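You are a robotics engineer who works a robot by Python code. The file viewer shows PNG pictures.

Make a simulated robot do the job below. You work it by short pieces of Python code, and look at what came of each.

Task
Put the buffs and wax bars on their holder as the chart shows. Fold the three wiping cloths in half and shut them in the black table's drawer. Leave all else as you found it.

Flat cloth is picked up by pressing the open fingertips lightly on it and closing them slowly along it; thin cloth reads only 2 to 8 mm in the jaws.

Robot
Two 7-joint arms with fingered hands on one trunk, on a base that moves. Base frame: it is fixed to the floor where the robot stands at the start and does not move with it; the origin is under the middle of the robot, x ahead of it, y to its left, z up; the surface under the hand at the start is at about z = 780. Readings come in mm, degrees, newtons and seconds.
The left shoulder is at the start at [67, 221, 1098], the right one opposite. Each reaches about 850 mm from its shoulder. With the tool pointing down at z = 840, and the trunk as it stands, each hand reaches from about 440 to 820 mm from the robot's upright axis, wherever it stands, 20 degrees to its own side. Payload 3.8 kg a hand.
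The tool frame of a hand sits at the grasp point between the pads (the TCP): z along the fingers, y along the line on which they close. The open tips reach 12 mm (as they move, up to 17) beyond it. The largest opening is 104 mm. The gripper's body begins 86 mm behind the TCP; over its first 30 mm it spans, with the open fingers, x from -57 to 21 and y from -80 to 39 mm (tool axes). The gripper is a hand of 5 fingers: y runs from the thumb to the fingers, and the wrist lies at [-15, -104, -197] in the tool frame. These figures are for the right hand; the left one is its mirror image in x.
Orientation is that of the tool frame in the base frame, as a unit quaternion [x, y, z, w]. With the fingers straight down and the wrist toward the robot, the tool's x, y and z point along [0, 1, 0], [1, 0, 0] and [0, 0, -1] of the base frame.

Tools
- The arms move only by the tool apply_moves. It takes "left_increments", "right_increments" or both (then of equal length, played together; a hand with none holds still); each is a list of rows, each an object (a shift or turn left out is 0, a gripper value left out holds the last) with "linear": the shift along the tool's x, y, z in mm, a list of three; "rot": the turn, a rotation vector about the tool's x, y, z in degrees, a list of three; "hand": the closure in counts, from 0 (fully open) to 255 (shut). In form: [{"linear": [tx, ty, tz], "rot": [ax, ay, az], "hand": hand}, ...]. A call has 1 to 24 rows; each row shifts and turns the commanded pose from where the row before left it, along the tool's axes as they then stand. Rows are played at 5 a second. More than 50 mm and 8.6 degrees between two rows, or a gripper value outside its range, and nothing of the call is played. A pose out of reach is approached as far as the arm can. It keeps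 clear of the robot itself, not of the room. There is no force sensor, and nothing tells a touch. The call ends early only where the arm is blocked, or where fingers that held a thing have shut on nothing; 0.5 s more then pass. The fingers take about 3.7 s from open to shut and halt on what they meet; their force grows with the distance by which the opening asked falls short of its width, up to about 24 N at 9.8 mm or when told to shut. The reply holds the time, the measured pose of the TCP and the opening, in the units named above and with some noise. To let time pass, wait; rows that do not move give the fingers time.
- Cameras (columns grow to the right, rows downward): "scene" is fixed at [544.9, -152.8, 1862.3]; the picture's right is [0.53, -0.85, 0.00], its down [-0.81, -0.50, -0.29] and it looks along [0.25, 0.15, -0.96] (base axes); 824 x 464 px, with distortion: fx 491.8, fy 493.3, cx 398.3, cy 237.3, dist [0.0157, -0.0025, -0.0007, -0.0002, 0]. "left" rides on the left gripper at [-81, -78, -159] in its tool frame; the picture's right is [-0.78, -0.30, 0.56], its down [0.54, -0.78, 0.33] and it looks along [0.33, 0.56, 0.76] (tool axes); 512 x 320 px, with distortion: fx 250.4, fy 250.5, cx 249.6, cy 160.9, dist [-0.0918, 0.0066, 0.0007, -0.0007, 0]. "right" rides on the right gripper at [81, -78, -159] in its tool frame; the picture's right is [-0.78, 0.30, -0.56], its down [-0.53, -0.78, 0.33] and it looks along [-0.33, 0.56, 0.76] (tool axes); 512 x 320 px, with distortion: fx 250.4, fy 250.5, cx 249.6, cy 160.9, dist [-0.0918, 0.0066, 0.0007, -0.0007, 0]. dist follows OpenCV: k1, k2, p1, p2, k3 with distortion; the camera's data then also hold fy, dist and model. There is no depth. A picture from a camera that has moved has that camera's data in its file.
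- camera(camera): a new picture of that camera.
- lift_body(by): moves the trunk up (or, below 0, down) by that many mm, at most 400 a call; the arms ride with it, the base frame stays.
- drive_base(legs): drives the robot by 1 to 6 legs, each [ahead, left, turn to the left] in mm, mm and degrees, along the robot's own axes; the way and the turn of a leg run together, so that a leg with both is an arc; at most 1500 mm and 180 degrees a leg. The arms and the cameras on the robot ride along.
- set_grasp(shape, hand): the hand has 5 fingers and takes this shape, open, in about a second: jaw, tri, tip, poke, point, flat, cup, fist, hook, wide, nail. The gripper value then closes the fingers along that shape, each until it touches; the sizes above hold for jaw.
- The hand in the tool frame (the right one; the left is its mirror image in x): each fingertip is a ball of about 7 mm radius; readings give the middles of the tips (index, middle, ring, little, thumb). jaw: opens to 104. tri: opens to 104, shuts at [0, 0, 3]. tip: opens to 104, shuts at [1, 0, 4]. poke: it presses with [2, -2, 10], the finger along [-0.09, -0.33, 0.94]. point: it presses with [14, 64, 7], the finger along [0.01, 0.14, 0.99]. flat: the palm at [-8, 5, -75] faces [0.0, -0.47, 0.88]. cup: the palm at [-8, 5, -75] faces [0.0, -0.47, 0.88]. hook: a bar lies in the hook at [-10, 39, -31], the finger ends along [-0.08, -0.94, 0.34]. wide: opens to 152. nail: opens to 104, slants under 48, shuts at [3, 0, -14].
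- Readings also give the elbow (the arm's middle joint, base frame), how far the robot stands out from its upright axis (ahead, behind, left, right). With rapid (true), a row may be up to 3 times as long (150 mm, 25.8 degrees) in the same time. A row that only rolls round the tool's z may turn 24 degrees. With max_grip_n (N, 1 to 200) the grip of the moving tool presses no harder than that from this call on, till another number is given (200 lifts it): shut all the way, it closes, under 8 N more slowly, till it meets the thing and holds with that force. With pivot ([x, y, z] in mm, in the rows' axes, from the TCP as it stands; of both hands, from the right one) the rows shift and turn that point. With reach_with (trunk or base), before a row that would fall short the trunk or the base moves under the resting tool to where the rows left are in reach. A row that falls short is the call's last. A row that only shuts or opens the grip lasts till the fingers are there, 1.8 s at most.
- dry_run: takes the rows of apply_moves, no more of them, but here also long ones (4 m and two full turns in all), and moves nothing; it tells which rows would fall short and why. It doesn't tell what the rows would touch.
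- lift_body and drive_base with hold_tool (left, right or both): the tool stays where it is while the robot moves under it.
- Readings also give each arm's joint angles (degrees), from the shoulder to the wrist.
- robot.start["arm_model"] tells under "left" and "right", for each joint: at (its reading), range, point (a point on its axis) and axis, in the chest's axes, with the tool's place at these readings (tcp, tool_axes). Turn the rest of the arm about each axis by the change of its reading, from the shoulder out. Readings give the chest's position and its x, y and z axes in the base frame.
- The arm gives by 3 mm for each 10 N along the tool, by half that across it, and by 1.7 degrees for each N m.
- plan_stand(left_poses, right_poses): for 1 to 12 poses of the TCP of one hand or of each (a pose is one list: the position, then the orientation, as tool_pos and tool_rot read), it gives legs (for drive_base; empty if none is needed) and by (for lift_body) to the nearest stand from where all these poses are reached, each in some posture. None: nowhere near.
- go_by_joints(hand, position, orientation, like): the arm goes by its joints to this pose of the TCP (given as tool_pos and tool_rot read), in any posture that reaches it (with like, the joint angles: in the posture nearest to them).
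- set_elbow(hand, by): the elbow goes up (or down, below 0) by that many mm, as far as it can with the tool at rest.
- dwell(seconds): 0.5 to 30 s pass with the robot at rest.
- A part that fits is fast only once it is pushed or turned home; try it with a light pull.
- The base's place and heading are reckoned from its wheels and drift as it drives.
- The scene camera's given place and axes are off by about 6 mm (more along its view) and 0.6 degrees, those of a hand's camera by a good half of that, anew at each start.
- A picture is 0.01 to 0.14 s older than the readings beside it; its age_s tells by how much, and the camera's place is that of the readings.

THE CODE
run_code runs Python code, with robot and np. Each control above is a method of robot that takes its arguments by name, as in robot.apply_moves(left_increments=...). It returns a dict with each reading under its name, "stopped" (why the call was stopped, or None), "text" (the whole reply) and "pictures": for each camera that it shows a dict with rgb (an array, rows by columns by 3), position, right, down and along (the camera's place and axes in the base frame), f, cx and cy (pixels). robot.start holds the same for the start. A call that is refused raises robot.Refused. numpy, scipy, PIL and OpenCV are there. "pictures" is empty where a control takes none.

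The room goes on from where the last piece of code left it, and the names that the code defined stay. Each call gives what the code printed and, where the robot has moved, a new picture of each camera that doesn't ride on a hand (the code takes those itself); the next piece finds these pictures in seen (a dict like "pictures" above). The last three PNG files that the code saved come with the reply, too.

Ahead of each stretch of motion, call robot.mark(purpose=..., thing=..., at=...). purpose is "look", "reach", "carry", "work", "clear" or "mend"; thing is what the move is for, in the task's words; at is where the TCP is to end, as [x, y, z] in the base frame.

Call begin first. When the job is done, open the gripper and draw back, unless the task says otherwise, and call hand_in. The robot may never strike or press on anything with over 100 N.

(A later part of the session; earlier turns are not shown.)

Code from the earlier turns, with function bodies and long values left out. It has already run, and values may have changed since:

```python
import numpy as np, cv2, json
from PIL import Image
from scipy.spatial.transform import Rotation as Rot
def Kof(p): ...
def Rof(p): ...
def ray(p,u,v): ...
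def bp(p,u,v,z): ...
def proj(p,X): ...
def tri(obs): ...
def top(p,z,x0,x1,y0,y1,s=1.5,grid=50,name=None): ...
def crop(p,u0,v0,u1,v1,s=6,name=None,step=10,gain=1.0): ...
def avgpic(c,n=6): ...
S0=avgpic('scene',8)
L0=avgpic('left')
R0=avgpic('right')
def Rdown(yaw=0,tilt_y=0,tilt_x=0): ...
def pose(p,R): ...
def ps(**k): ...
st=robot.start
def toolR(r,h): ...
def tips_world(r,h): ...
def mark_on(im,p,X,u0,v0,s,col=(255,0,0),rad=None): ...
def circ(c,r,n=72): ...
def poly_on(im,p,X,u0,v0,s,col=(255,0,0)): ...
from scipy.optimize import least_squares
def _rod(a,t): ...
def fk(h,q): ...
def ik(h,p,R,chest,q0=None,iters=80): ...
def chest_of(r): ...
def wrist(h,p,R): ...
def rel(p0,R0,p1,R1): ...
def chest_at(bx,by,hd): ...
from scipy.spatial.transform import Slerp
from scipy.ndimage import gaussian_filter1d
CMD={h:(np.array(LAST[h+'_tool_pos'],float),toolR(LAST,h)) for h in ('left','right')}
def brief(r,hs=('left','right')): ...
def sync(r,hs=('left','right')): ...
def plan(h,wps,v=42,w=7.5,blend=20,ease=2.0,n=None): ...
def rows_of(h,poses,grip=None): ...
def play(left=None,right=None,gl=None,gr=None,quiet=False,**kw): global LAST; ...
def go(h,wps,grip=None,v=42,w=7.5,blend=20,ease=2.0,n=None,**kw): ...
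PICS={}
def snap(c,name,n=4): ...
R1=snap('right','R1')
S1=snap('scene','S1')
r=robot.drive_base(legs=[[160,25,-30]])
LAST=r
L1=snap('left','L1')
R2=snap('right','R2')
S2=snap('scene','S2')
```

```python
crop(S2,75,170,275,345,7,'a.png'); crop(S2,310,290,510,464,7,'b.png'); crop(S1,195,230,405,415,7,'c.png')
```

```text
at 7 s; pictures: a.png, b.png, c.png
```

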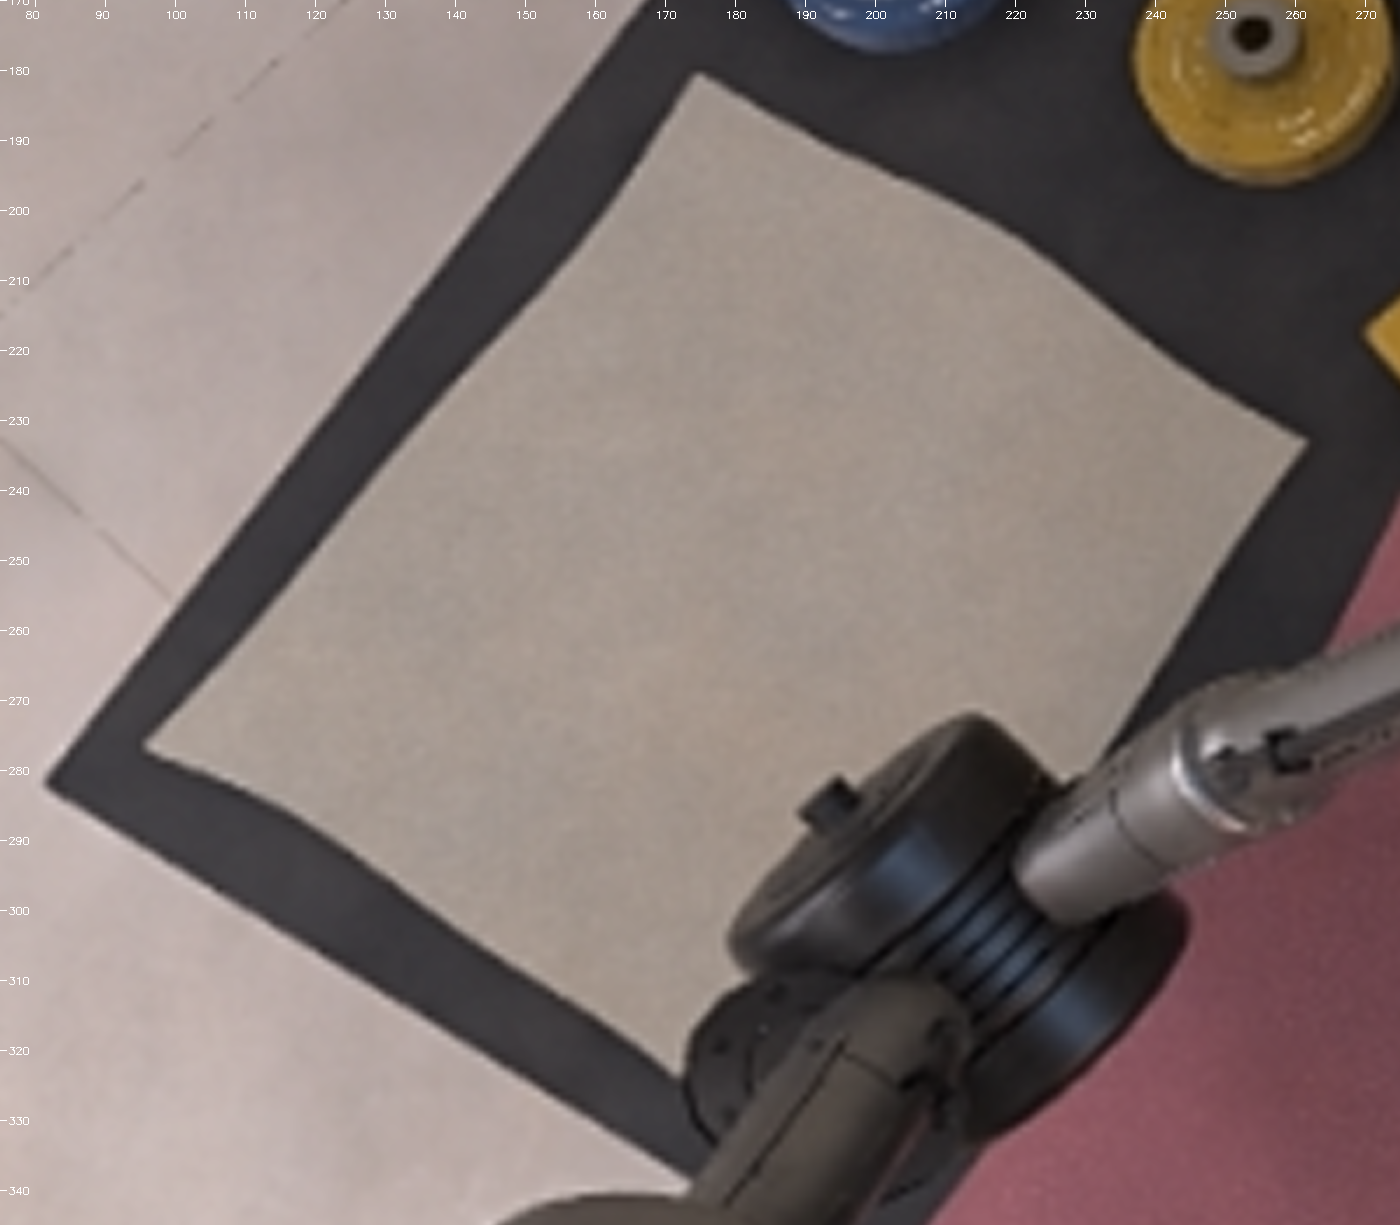

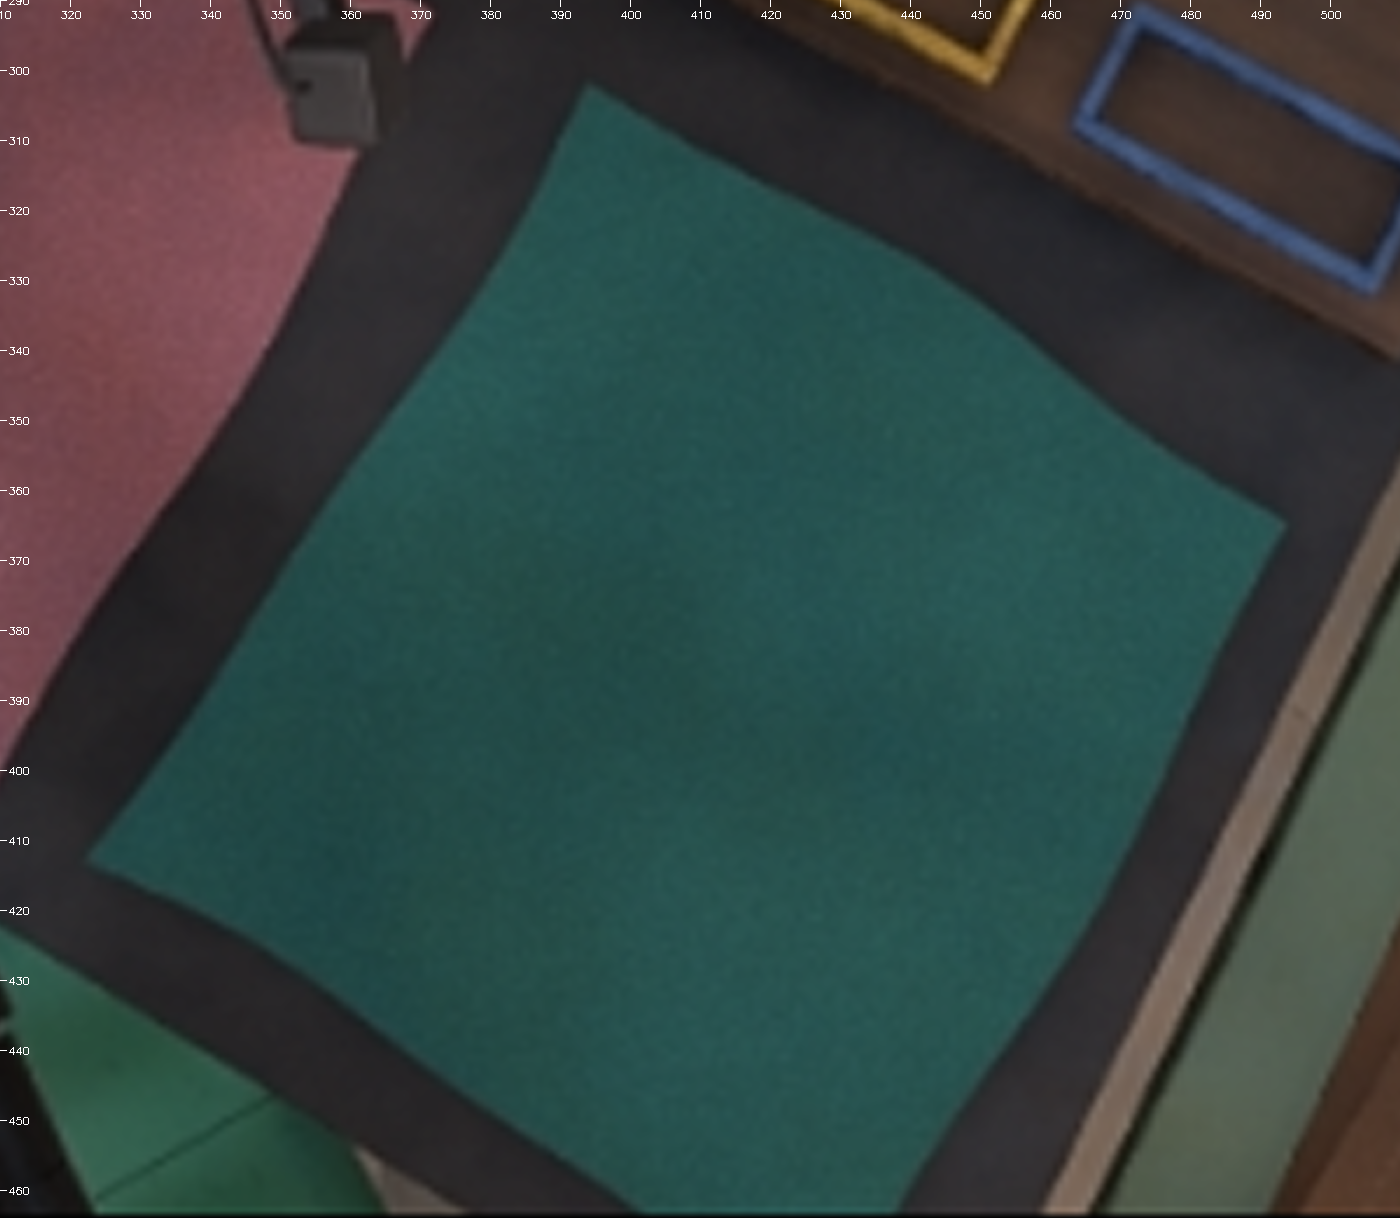

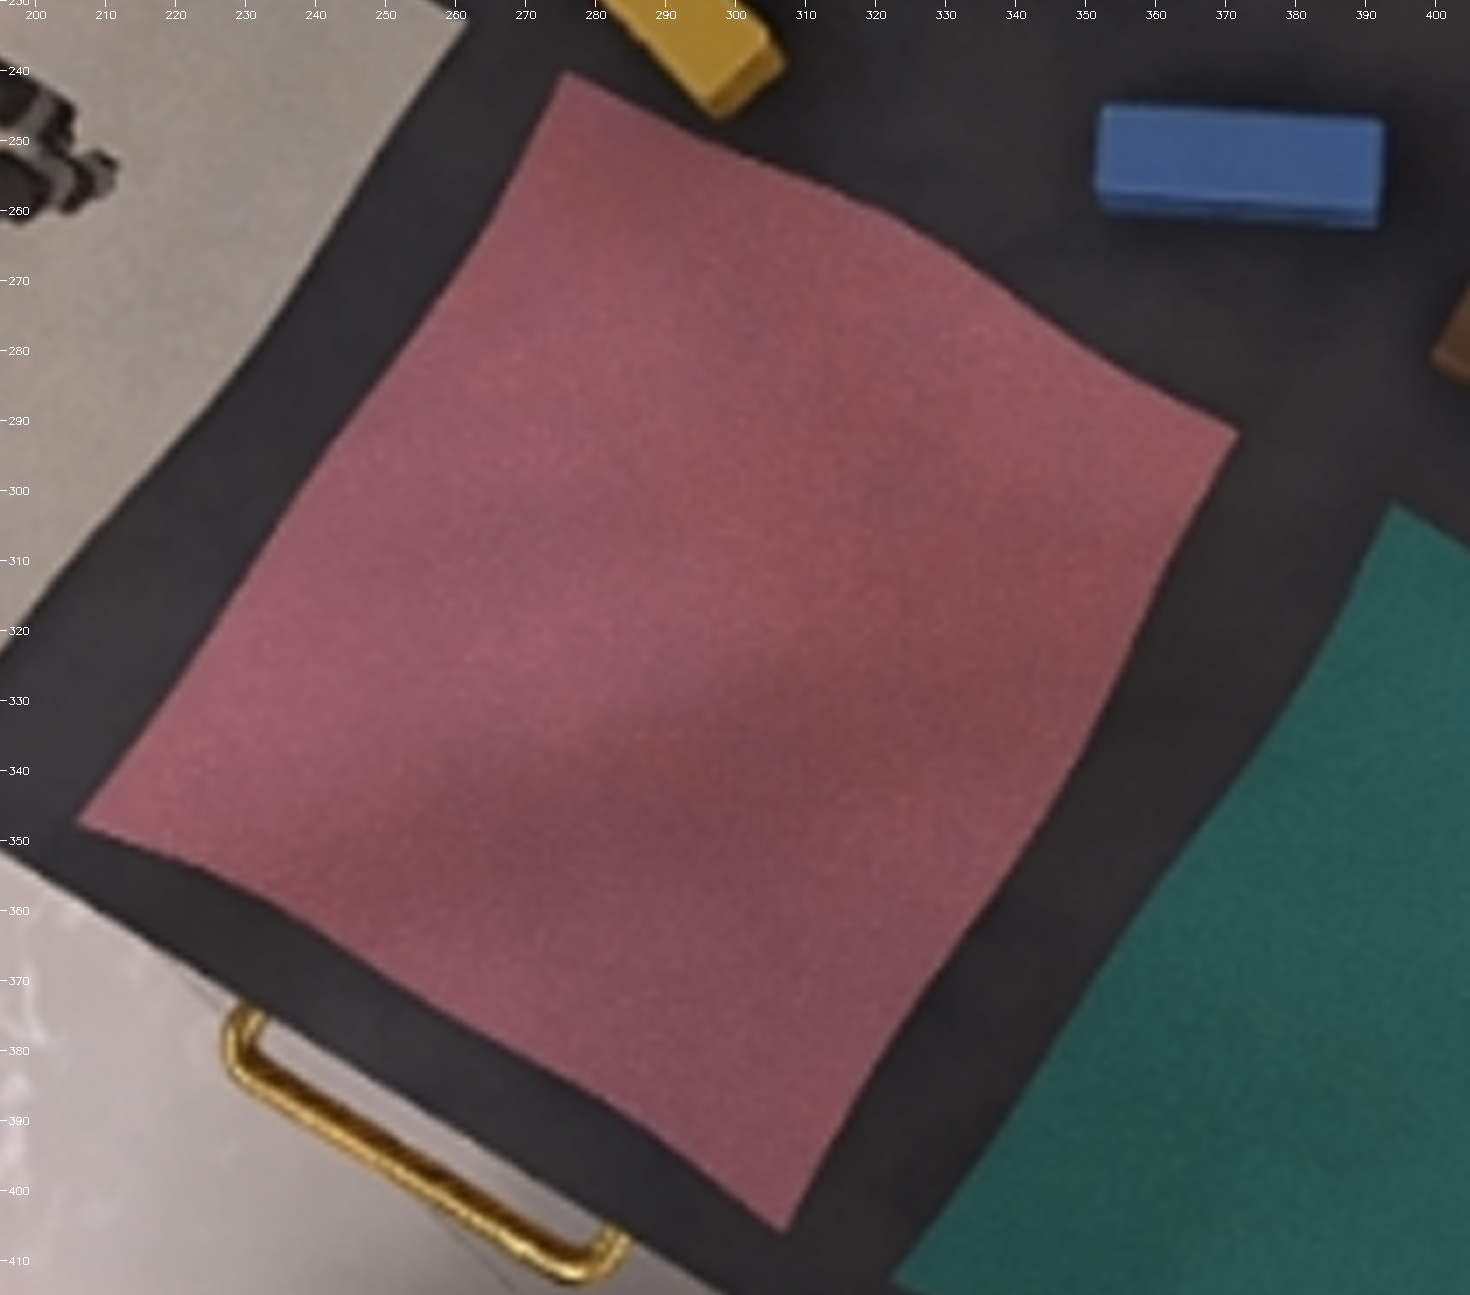

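```python
OBS={
'S0':{'Y1':(244.3,106.4),'Y2':(253.9,174.7),'Y3':(404.4,199.0),'Y4':(346.4,209.6),'B1':(309.3,192.0),'B2':(199.6,155.6),'B3':(359.8,167.0),'B4':(321.7,147.2),
 'wFR':(262.0,232.9),'wFL':(174.6,180),'wNL':(95.0,276.7),'wNR':(185.7,335.3),'pFL':(275.7,240.0),'pNL':(205.6,347.4),'pFR':(372.1,291.7),'pNR':(306.7,406),'tFL':(393.9,301.7),'tNL':(322,412.7),'tFR':(493.8,364.7),
 'ybNL':(270,217.5),'ybFL':(279.8,208.7),'ybFR':(304.8,234.8),'bbFR':(392.6,247.0),'bbNR':(392.1,259.8),'bbFL':(352.3,244.6),'bbNL':(351.4,257.0),
 'Bt':(523.7,254.3),'Bb':(509.3,269.8),'Yt':(464.2,223.3),'Yb':(456.2,242.2),
 'yfFL':(418.7,261),'yfFR':(460.8,283.1),'yfNR':(451.4,301.4),'yfNL':(408.5,278.0),'bfFL':(472.2,290.2),'bfFR':(515.3,312.9),'bfNR':(506.7,331.6),'bfNL':(463.3,307.9),'bdNL':(399.6,280.2),'bdNR':(510.2,341.4)},
'L0':{'Y1':(154.2,101.8),'Y2':(205.5,104.3),'B1':(258.8,43.5),'B4':(225.2,30.8),'wFR':(274.3,119.8),'pFL':(293.4,103.7),'ybNL':(259.5,94.5),'ybFL':(256.3,80.5),'ybFR':(309,50.8),'pNL':(428,296.7)},
'R0':{'Bt':(414.2,11.3),'Bb':(340.3,66.3),'Yb':(281.3,12.3),'yfFL':(241.8,7.8),'yfFR':(302.5,60.2),'yfNR':(297.5,80.5),'bfFL':(317,73.5),'bdNL':(210.5,26.8),'tFL':(198.5,64),'pFR':(151,35.5)},
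'R1':{'Bt':(324.8,4.0),'Bb':(277.3,52.6),'Yb':(223.5,9.6),'yfFL':(183.6,7.2),'yfFR':(235.8,46.6),'yfNR':(227.3,60.8),'bfFL':(248.5,57.2),'bfFR':(291.7,91.5),'bdNL':(156.8,21.3),'tFL':(145.5,48.7),'pFR':(110.3,28.4)},
'L1':{'Yt':(205.3,55.8),'Yb':(266.7,113.2),'Bb':(309.3,37.8),'yfFL':(290.8,163.2),'yfFR':(331.2,90.5),'yfNR':(365.7,98.5),'yfNL':(321,177.3),'bfFL':(342.3,71.5),'bfFR':(376.3,7.3),'bfNR':(411.5,7.8),'bfNL':(376.2,77.3),'bdNL':(326.5,198),'bdNR':(427.5,4.3),
 'Y3':(200.2,191.2),'Y4':(197.8,291.1),'bbFR':(263.7,211.0),'bbNR':(285.5,212.3),'tFL':(373.5,212),'pFR':(351.3,258.7),'tFR':(478.5,22)},
}
STAND={'L0':0,'R0':0,'R1':0,'L1':1}
TIPOBS={'left':[([-6.4,57.6,3.0],(239,149)),([11.1,58.8,3.7],(225,159.2)),([27.7,60.2,0.2],(208.8,165.8))],'right':[([5.6,57,3.1],(261.3,142.5)),([-11,58.9,3.4],(275.3,153)),([-28.9,58.5,0.4],(291.5,160.3))]}
def zgroup(k):
    if k[0] in 'YB' and k[1] in '1234': return 'hub'
    if k[0] in 'wpt' and k[1] in 'FN': return 'cloth'
    if k[:2] in('yb','bb'): return 'bar'
    if k[:2] in('yf','bf'): return 'frame'
    if k in('Yt','Bt'): return 'tip'
    if k in('Yb','Bb') or k[:2]=='bd': return 'board'
Z0=dict(hub=810,cloth=783,bar=810,frame=808,tip=925,board=800)
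def apply_corr(p,mount,stand=None,pic=None):
    q=dict(p); R=Rof(p).T; pos=np.array(p['position'],float)+R@mount[:3]; R=R@Rot.from_rotvec(np.radians(mount[3:])).as_matrix()
    if pic is not None: pos=pos+pic[:3]; R=Rot.from_rotvec(np.radians(pic[3:])).as_matrix()@R
    if stand is not None:
        Rs=Rot.from_rotvec(np.radians(stand[3:])).as_matrix(); c=np.array([500,100,900.]); pos=c+Rs@(pos-c)+stand[:3]; R=Rs@R
    q['position']=pos;q['right'],q['down'],q['along']=R.T; return q
def nominal_cam(h):
    p=PICS['L0' if h=='left' else 'R0']; Rt=toolR(st,h).as_matrix(); q=dict(p); q['position']=Rt.T@(p['position']-np.array(st[h+'_tool_pos']))
    for k in('right','down','along'): q[k]=Rt.T@p[k]
    return q
NOM={h:nominal_cam(h) for h in('left','right')}
def BA(verbose=True,ref=('left',1)):
    global CAL,PT,ZZ
    blocks={};x0=[];sig=[]
    def add(n,v,s):
        blocks[n]=slice(len(x0),len(x0)+len(v)); x0.extend(v); sig.extend(s)
    add('scene',[0]*6,[8]*3+[.7]*3)
    for h in('left','right'): add(h,[0]*6,[2.5]*3+[.35]*3)
    for n in OBS:
        if n[0]=='S': continue
        key=(PICS[n]['cam'],STAND[n])
        if key!=ref and key not in blocks: add(key,[0]*6,[5,5,2.5 if key[0]!=ref[0] else 0.7,.15,.15,.5])
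        add(n,[0]*6,[1.0]*3+[.2]*3)
    names=sorted({k for o in OBS.values() for k in o})
    for g in Z0: add('z'+g,[Z0[g]],[1e3])
    for k in names:
        kk=k[0]+'b' if k in('Yt','Bt') else k
        if 'xy'+kk in blocks: continue
        n=[n for n in OBS if kk in OBS[n]][0]; add('xy'+kk,list(bp(PICS[n],*OBS[n][kk],Z0[zgroup(kk)])[:2]),[1e4]*2)
    x0=np.array(x0,float);sig=np.array(sig)
    def P(x,k): return np.r_[x[blocks['xy'+(k[0]+'b' if k in('Yt','Bt') else k)]],x[blocks['z'+zgroup(k)]]]
    def cam(x,n):
        if n[0]=='S': return apply_corr(PICS[n],x[blocks['scene']])
        key=(PICS[n]['cam'],STAND[n]); return apply_corr(PICS[n],x[blocks[key[0]]],x[blocks[key]] if key in blocks else None,x[blocks[n]])
    def res(x):
        out=[(x-x0)/sig]
        for n,o in OBS.items():
            out.append(((proj(cam(x,n),[P(x,k) for k in o])-np.array(list(o.values())))/(0.35 if n[0]=='S' else 0.5)).ravel())
        for h in TIPOBS:
            out.append(((proj(apply_corr(NOM[h],x[blocks[h]]),[a for a,b in TIPOBS[h]])-np.array([b for a,b in TIPOBS[h]]))/1.5).ravel())
        return np.concatenate(out)
    s=least_squares(res,x0,loss='soft_l1',f_scale=2,x_scale=np.minimum(sig,3)); x=s.x
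    sd=np.sqrt(np.diag(np.linalg.inv(s.jac.T@s.jac)))
    CAL={k:x[b] for k,b in blocks.items()}; PT={k:P(x,k) for k in names}; ZZ={g:float(x[blocks['z'+g]][0]) for g in Z0}
    if verbose:
        with np.printoptions(precision=2):
            for k,b in blocks.items():
                if not(isinstance(k,str) and k[:2]=='xy'): print(k,x[b],'+-',sd[b])
        for n,o in OBS.items():
            e=np.linalg.norm(proj(cam(x,n),[P(x,k) for k in o])-np.array(list(o.values())),axis=1); print(n,'rms',round(float(np.sqrt((e**2).mean())),2),{k:round(float(v),1) for k,v in zip(o,e) if v>0.9})
BA()
for k in PT: print(k,PT[k],end='; ')
```

```text
scene [-1.75 -4.97  6.41  0.04  0.06 -0.75] +- [4.61 4.7  6.39 0.24 0.24 0.3 ]
left [-0.14 -0.1  -0.17  0.3   0.13  0.16] +- [1.1  1.15 2.14 0.24 0.21 0.25]
right [-0.49  4.28 -0.1  -0.14 -0.33 -0.07] +- [1.16 1.3  2.16 0.26 0.24 0.27]
('left', 0) [-1.04  3.54 -0.08  0.04 -0.02  0.3 ] +- [2.69 2.88 0.67 0.14 0.14 0.3 ]
L0 [-0.04  0.13 -0.16  0.1  -0.02  0.05] +- [0.99 0.99 0.9  0.19 0.17 0.19]
('right', 0) [-1.56  0.67 -0.15  0.04  0.02  0.51] +- [2.8  2.41 1.97 0.14 0.14 0.38]
R0 [-0.02  0.21 -0.02  0.07  0.04  0.04] +- [0.87 0.91 0.91 0.16 0.16 0.16]
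R1 [-0.04 -0.18 -0.01 -0.01  0.    0.03] +- [0.88 0.91 0.91 0.16 0.15 0.16]
L1 [ 0.03 -0.24  0.26 -0.13  0.04 -0.18] +- [0.97 0.98 0.89 0.18 0.17 0.2 ]
zhub [806.76] +- [3.16]
zcloth [781.78] +- [3.15]
zbar [806.63] +- [3.06]
zframe [804.95] +- [2.97]
ztip [927.1] +- [2.29]
zboard [796.58] +- [3.07]
S0 rms 0.23 {}
L0 rms 0.28 {}
R0 rms 0.36 {}
R1 rms 0.36 {}
L1 rms 0.34 {}
B1 [806.9 252.5 806.8]; B2 [742.8 521.2 806.8]; B3 [921.3 189.7 806.8]; B4 [915.1 294.  806.8]; Bb [ 897.3 -223.8  796.6]; Bt [ 897.3 -223.8  927.1]; Y1 [903.1 513.4 806.8]; Y2 [772.8 385.2 806.8]; Y3 [910.1  58.5 806.8]; Y4 [817.  156.6 806.8]; Yb [889.2 -92.1 796.6]; Yt [889.2 -92.1 927.1]; bbFL [756.   99.  806.6]; bbFR [799.5  20.6 806.6]; bbNL [731.3  84.7 806.6]; bbNR [774.3   6.  806.6]; bdNL [746.5 -32.1 796.6]; bdNR [ 761.8 -299.5  796.6]; bfFL [ 811.2 -177.1  804.9]; bfFR [ 818.1 -279.7  804.9]; bfNL [ 767.8 -180.1  804.9]; bfNR [ 773.9 -283.   804.9]; pFL [676.  258.3 781.8]; pFR [694.3   7.  781.8]; pNL [403.9 240.2 781.8]; pNR [423.4 -10.2 781.8]; tFL [701.7 -45.7 781.8]; tFR [ 703.  -295.8  781.8]; tNL [429.7 -44.3 781.8]; wFL [666.4 546.2 781.8]; wFR [672.6 294.4 781.8]; wNL [393.  542.6 781.8]; wNR [401.  292.2 781.8]; ybFL [737.5 285.4 806.6]; ybFR [717.5 200.  806.6]; ybNL [708.5 291.2 806.6]; yfFL [804.4 -45.2 804.9]; yfFR [ 810.8 -148.7  804.9]; yfNL [760.8 -47.9 804.9]; yfNR [ 765.6 -151.3  804.9];
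at 7 s; pictures: none, as the robot has not moved
```

```python
robot.mark(purpose='reach',thing='blue wax bar',at=[765,53,803])
r=robot.set_grasp(shape='tri',hand='left'); LAST=r; print(r['left_fingertips'],r['left_finger_gap'])
r=go('left',[([765.3,52.6,850],Rdown(28.8))],grip=125)
print(r['left_fingertips'])
L2=snap('left','L2'); print(robot.camera(camera='left')['text'][:300])
def cc(p):
    return apply_corr(p,CAL['scene']) if p['cam']=='scene' else apply_corr(p,CAL[p['cam']])
def overlay(p,u0=0,v0=0,u1=512,v1=320,s=3,name='a.png',extra=[],pts=True,gain=1.0):
    q=cc(p); im=crop(p,u0,v0,u1,v1,s,step=20 if s<5 else 10,gain=gain)
    if pts:
        for k,X in PT.items():
            u,v=proj(q,X)[0]
            if u0<u<u1 and v0<v<v1:
                c=(int(round((u-u0)*s)),int(round((v-v0)*s))); cv2.circle(im,c,2,(255,0,0),-1); cv2.putText(im,k,(c[0]+5,c[1]-5),0,0.4,(255,255,255),1)
    for X in extra: poly_on(im,q,X,u0,v0,s)
    if name: Image.fromarray(im).save(name)
    return im
overlay(L2)
```

```text
[[-8.5, 58.5, 3.1], [8.7, 58.7, 3.9], [25.1, -8.6, -50.1], [36.8, -7.9, -56.1], [0.1, -58.9, 1.8]] 102.1
t=10.8 stopped=None
 left pos [765.2  52.8 849.3] err [-0.1  0.2 -0.7] rot err [ 0.1 -0.2  0. ] gap 53.1 elbow [480.0, 216.1, 863.0] q [29.5, 29.0, -5.4, 117.2, -2.3, -114.0, 58.0]
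[[-8.6, 33.0, 4.1], [9.0, 33.8, 4.0], [25.1, -6.9, -54.9], [36.0, -8.1, -60.2], [-0.4, -34.0, 2.9]]
taken
at 11 s; pictures: scene, a.png
```

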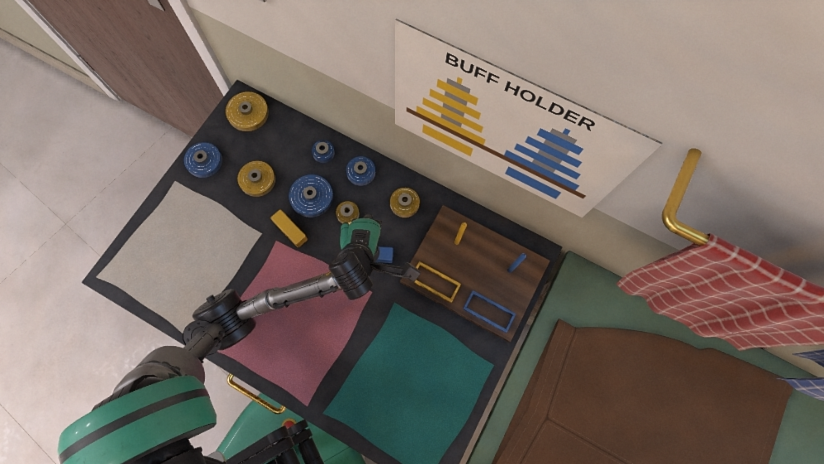

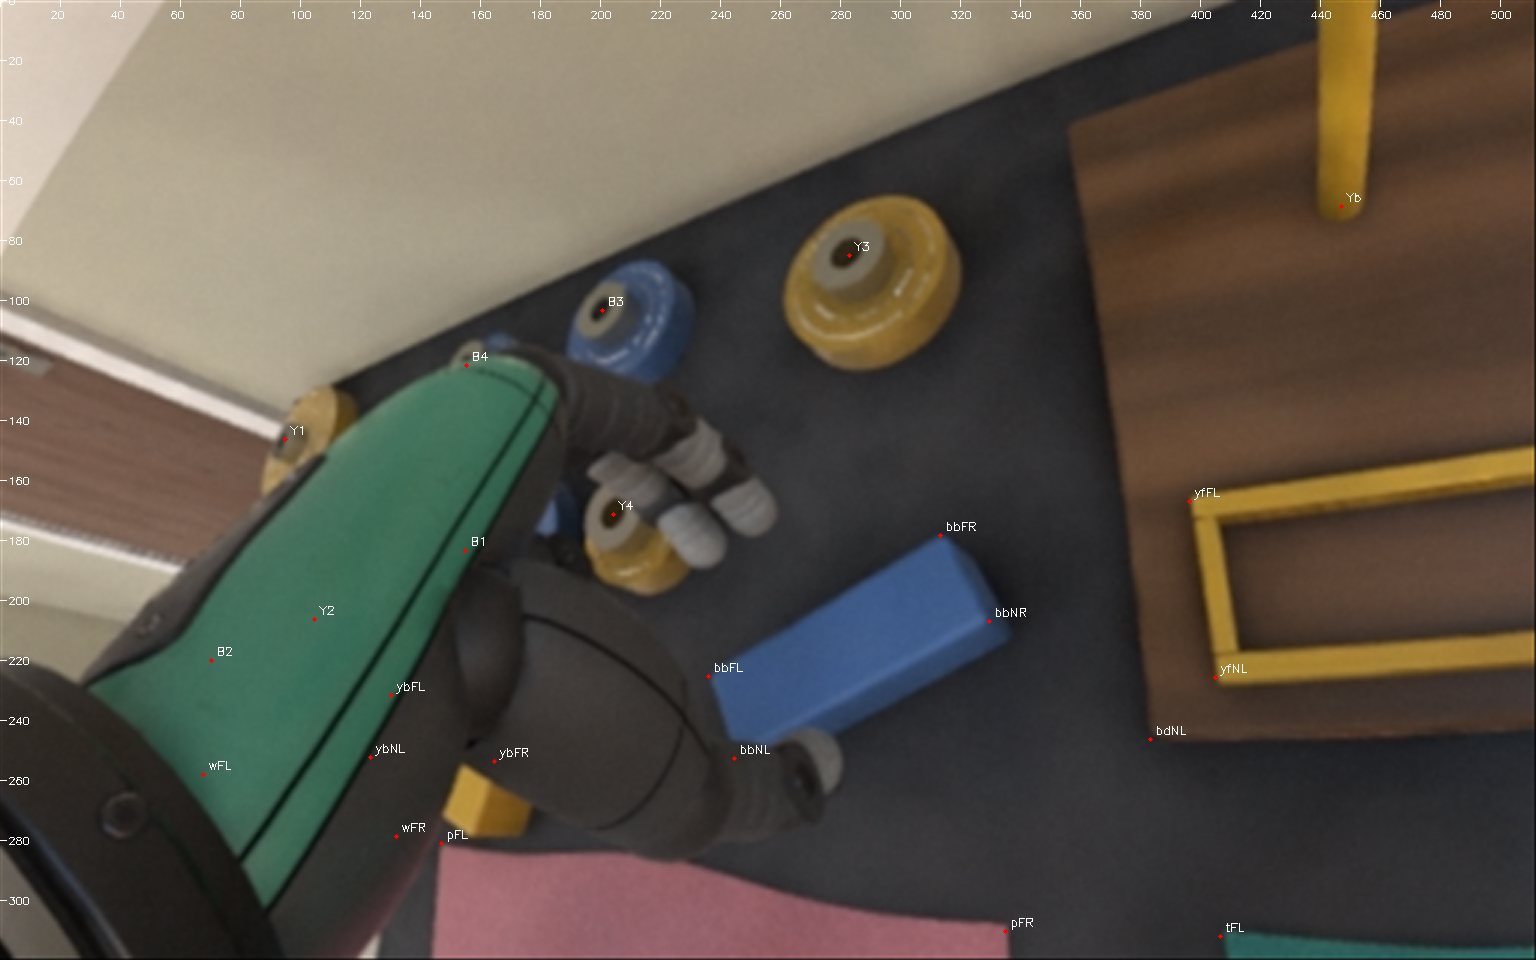

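```python
def blob(p,u,v,r=5):
    """centre of the dark hole near (u,v)"""
    g=cv2.resize(p['rgb'].astype(np.float32).mean(2),None,fx=4,fy=4,interpolation=cv2.INTER_CUBIC)
    for it in range(3):
        cu,cv_=int(round((u+.5)*4-.5)),int(round((v+.5)*4-.5)); R=int(r*4)
        yy,xx=np.mgrid[cv_-R:cv_+R+1,cu-R:cu+R+1]; ok=(yy>=0)&(xx>=0)&(yy<g.shape[0])&(xx<g.shape[1])&((yy-cv_)**2+(xx-cu)**2<=R*R)
        a=g[np.clip(yy,0,g.shape[0]-1),np.clip(xx,0,g.shape[1]-1)]; lo=np.percentile(a[ok],3); hi=np.percentile(a[ok],80)
        m=((a<(lo+hi)/2)&ok).astype(np.uint8); n,lab=cv2.connectedComponents(m)
        best=max(range(1,n),key=lambda i:(lab==i).sum()/(1+((xx[lab==i].mean()-cu)**2+(yy[lab==i].mean()-cv_)**2)/(R*R/6)))
        u=(xx[lab==best].mean()+.5)/4-.5; v=(yy[lab==best].mean()+.5)/4-.5
    return round(float(u),2),round(float(v),2)
o={k:blob(L2,*proj(cc(L2),PT[k])[0],r) for k,r in(('Y3',8),('B3',5.5),('Y4',7))}; print(o)
overlay(L2,220,140,440,320,7,'a.png')
chs=chest_of(LAST); q=LAST['left_joint angles']
print(ik('left',[765.3,52.6,802],Rdown(28.8),chs,q))
r=robot.dry_run(left_increments=[rel(*CMD['left'],[765.3,52.6,802],Rdown(28.8))]); print(r['text'])
```

```text
{'Y3': (282.05, 84.23), 'B3': (200.05, 103.02), 'Y4': (204.18, 171.02)}
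(array([  23.9,   28.2,   -5.9,  114.9,   -3.7, -107.1,   60.9]), np.float64(0.021975019109687598), array([457.9, 222.9, 851.4]))
every row is in reach
left fingertips at the last pose, as now bent (base frame): [[799.0, 61.0, 798.0], [791.0, 77.0, 798.0], [747.0, 71.0, 857.0], [741.0, 81.0, 863.0], [736.0, 37.0, 799.0]]
at 11 s; pictures: scene, a.png
```

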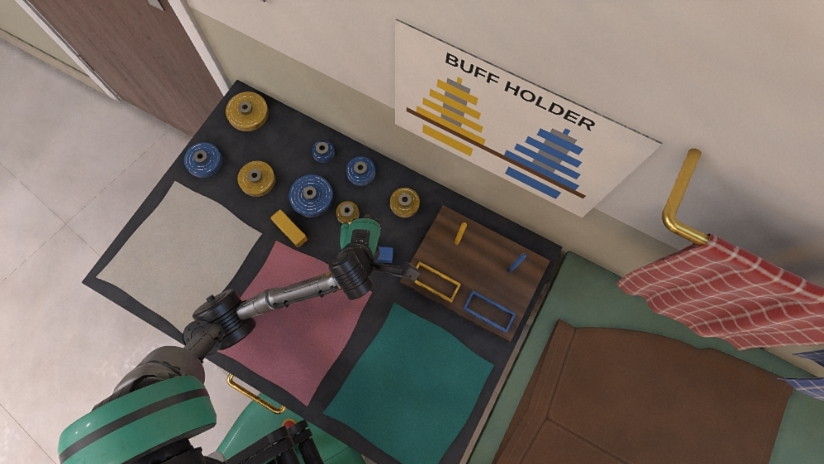

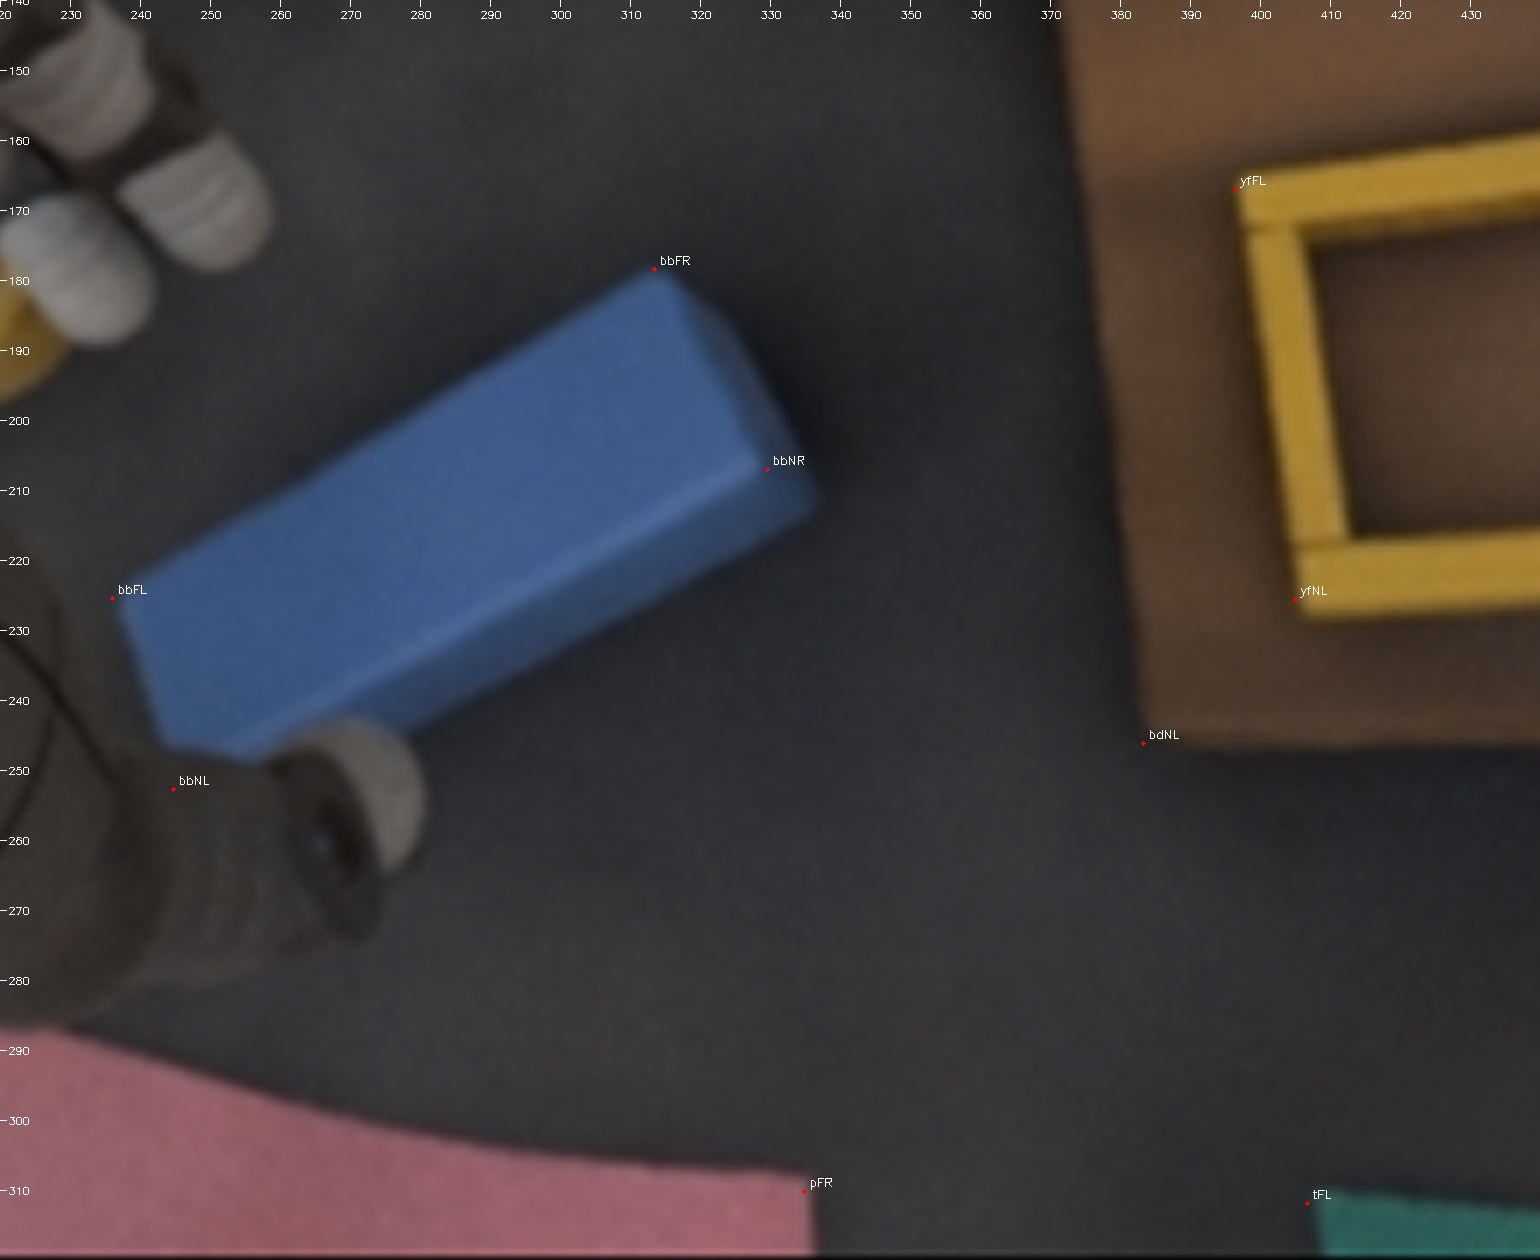

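```python
o.update({'bbFR':(313.8,177.6),'bbNR':(329.3,206),'bbFL':(236.3,225.2),'yfFL':(396.2,165.5),'yfNL':(406.0,227.2),'bdNL':(383.6,246.8),'pFR':(335.5,307.8),'tFL':(407.7,309.3),'Yb':(446.7,67.8)})
OBS['L2']=o; STAND['L2']=1
TIPOBS['left']+=[([-8.6,33.4,4.1],(250.5,170.3)),([8.8,33.6,4.0],(234,181.3)),([0,-33.8,2.9],(270.5,253))]
BA()
def rect(pre):
    a={k:PT[pre+k] for k in('FL','FR','NL','NR')}; c=np.mean(list(a.values()),0); d=(a['FL']-a['FR']+a['NL']-a['NR'])/2; w=(a['FL']-a['NL']+a['FR']-a['NR'])/2
    return c,float(np.degrees(np.arctan2(-d[0],d[1]))),float(np.linalg.norm(d)),float(np.linalg.norm(w))
for k in('bb','bf','yf'): print(k,rect(k))
print(tri([(cc(L2),337.3,211.8),(cc(L1),295.5,217.5)]))
r=robot.set_elbow(hand='left',by=75); LAST=r; brief(r,['left'])
```

```text
scene [-1.8  -4.66  7.46  0.1   0.08 -0.76] +- [4.51 4.45 5.89 0.24 0.24 0.28]
left [-0.62 -0.75  0.88  0.26  0.15  0.26] +- [0.84 0.95 1.53 0.22 0.19 0.24]
right [-0.56  4.46  0.14 -0.09 -0.3  -0.05] +- [1.15 1.28 2.11 0.25 0.23 0.26]
('left', 0) [-1.07  3.26 -0.11  0.03 -0.04  0.34] +- [2.61 2.6  0.66 0.14 0.14 0.27]
L0 [-0.04  0.12 -0.23  0.1  -0.06  0.05] +- [0.99 0.99 0.89 0.18 0.17 0.19]
('right', 0) [-1.16  0.53 -0.38  0.05  0.01  0.6 ] +- [2.66 2.28 1.89 0.14 0.14 0.38]
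R0 [-0.06  0.24  0.02  0.07  0.02  0.04] +- [0.87 0.91 0.9  0.16 0.16 0.16]
R1 [ 0.01 -0.22 -0.08 -0.   -0.    0.04] +- [0.88 0.92 0.91 0.16 0.15 0.16]
L1 [-0.19 -0.01  0.27 -0.17 -0.01 -0.11] +- [0.87 0.85 0.78 0.16 0.16 0.15]
L2 [ 0.21 -0.21  0.1  -0.07  0.12 -0.06] +- [0.89 0.86 0.79 0.17 0.18 0.15]
zhub [806.64] +- [2.31]
zcloth [780.59] +- [2.27]
zbar [806.19] +- [2.21]
zframe [804.82] +- [2.19]
ztip [927.11] +- [1.73]
zboard [796.78] +- [2.25]
S0 rms 0.23 {}
L0 rms 0.28 {}
R0 rms 0.35 {}
R1 rms 0.38 {}
L1 rms 0.54 {'yfNL': 1.6, 'tFL': 1.2}
L2 rms 0.38 {}
bb (array([766.4,  52.8, 806.2]), 28.98027170715996, 89.63839447596253, 28.645710400229653)
bf (array([ 793.7, -229.6,  804.8]), 3.592123167651836, 102.77983411252255, 43.910648437661045)
yf (array([786.1, -98. , 804.8]), 3.3749362508047147, 103.49860402961856, 45.24064313432233)
(array([776.6,   9.6, 773.6]), [0.1790788391739397, 0.17907883917400397])
t=12.0 stopped=None
 left pos [765.2  52.6 849.7] err [-0.1  0.  -0.3] rot err [ 0.1 -0.2  0.3] gap 52.9 elbow [521.0, 290.9, 940.9] q [37.5, 52.6, -23.2, 117.2, 22.8, -110.3, 81.5]
at 12 s; pictures: scene
```

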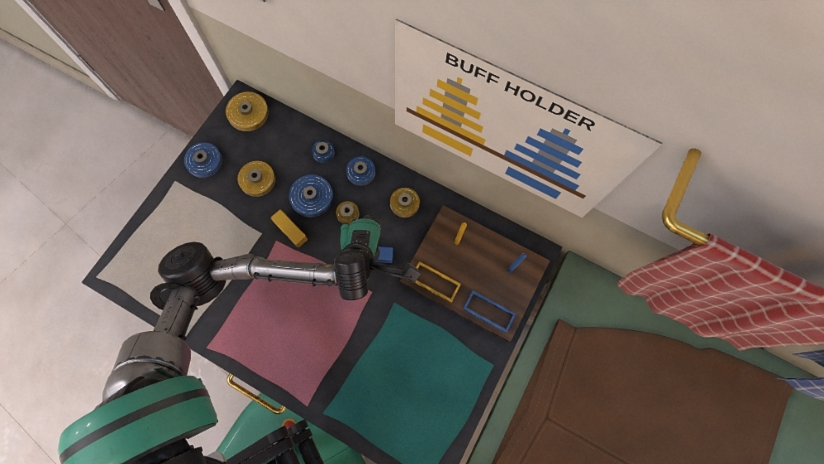

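```python
def grip(h,val,n=1,**kw):
    return play(**{h:[CMD[h]]*n,('gl' if h=='left' else 'gr'):val},**kw)
c,yaw,_,_=rect('bb')
r=go('left',[([c[0],c[1],802.5],Rdown(yaw))],grip=140,v=25)
r=grip('left',255,max_grip_n=12); print(r['left_fingertips'])
L3=snap('left','L3')
def box(c,yaw,l,w,h):
    R=Rot.from_euler('z',yaw,degrees=True); t=np.array([[w/2,l/2,0],[w/2,-l/2,0],[-w/2,-l/2,0],[-w/2,l/2,0],[w/2,l/2,0]]); 
    return [np.array(c)+R.apply(t),np.array(c)+R.apply(t)-[0,0,h]]
overlay(L3,190,130,410,300,7,extra=box(c,yaw,89.6,28.6,27))
```

```text
t=13.1 stopped=None
 left pos [766.1  53.2 802.1] err [-0.3  0.4 -0.4] rot err [-0.1 -0.1 -0. ] gap 46.5 elbow [508.2, 295.1, 930.0] q [32.4, 52.0, -24.7, 114.9, 19.5, -104.1, 83.8]
t=14.8 stopped=None
 left pos [766.3  53.2 802.2] err [-0.1  0.4 -0.3] rot err [-0.  -0.3  0.1] gap 24.8 elbow [508.2, 295.1, 930.0] q [32.4, 51.9, -24.7, 114.9, 19.4, -104.1, 83.8]
[[-8.8, 19.5, 4.5], [8.1, 19.4, 3.4], [24.3, -6.7, -60.1], [35.9, -7.3, -67.6], [0.0, -20.9, 2.5]]
at 15 s; pictures: scene, a.png
```

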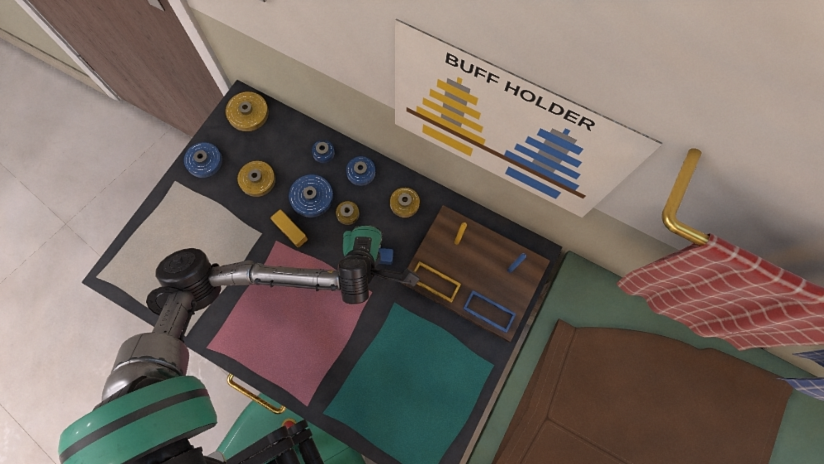

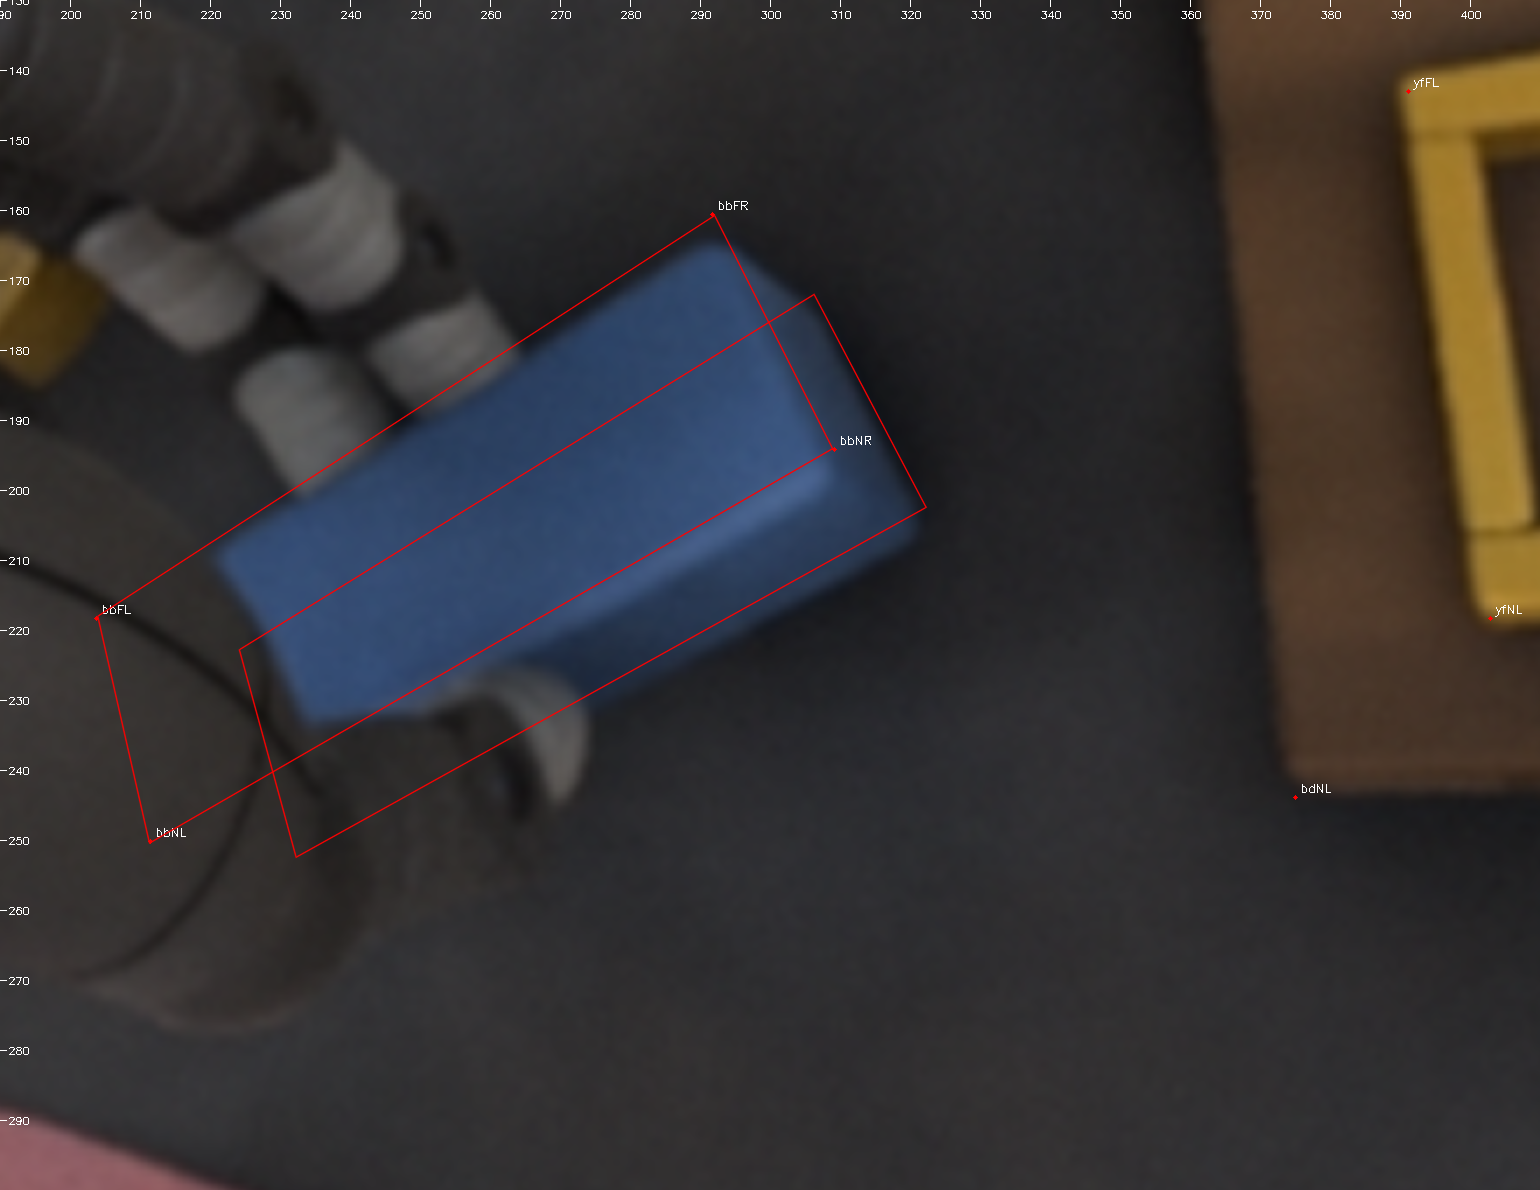

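```python
fc,fy,_,_=rect('bf'); fy=3.4; Rf=Rdown(fy); tgt=fc-Rf.apply([0,-2.3,0])
robot.mark(purpose='carry',thing='blue wax bar',at=[float(tgt[0]),float(tgt[1]),820])
p=CMD['left'][0]
r=go('left',[([p[0],p[1],858],Rdown(yaw)),([tgt[0],tgt[1]+25,862],Rf),([tgt[0],tgt[1],838],Rf)],v=38,blend=25)
L4=snap('left','L4')
def held_box(off,dyaw,l,w,h,r=None,hand='left'):
    r=r or LAST; R=toolR(r,hand); c=np.array(r[hand+'_tool_pos'])+R.apply(off); y=R.apply([0,1,0]); return box(c,np.degrees(np.arctan2(y[1],y[0]))+dyaw,l,w,h)
overlay(L4,190,130,410,300,7,extra=held_box([0,-2.3,-3.9],0,89.6,28.6,27)+box(fc,fy,103,44.5,8))
overlay(L4,name='b.png')
```

```text
t=17.7 stopped=None
 left pos [ 796.1 -228.5  837.1] err [ 0.1  0.9 -0.9] rot err [0.1 0.1 0.4] gap 24.6 elbow [563.1, 71.0, 953.0] q [67.3, 14.7, -47.4, 75.6, 12.4, -95.1, 66.5]
at 18 s; pictures: scene, a.png, b.png
```

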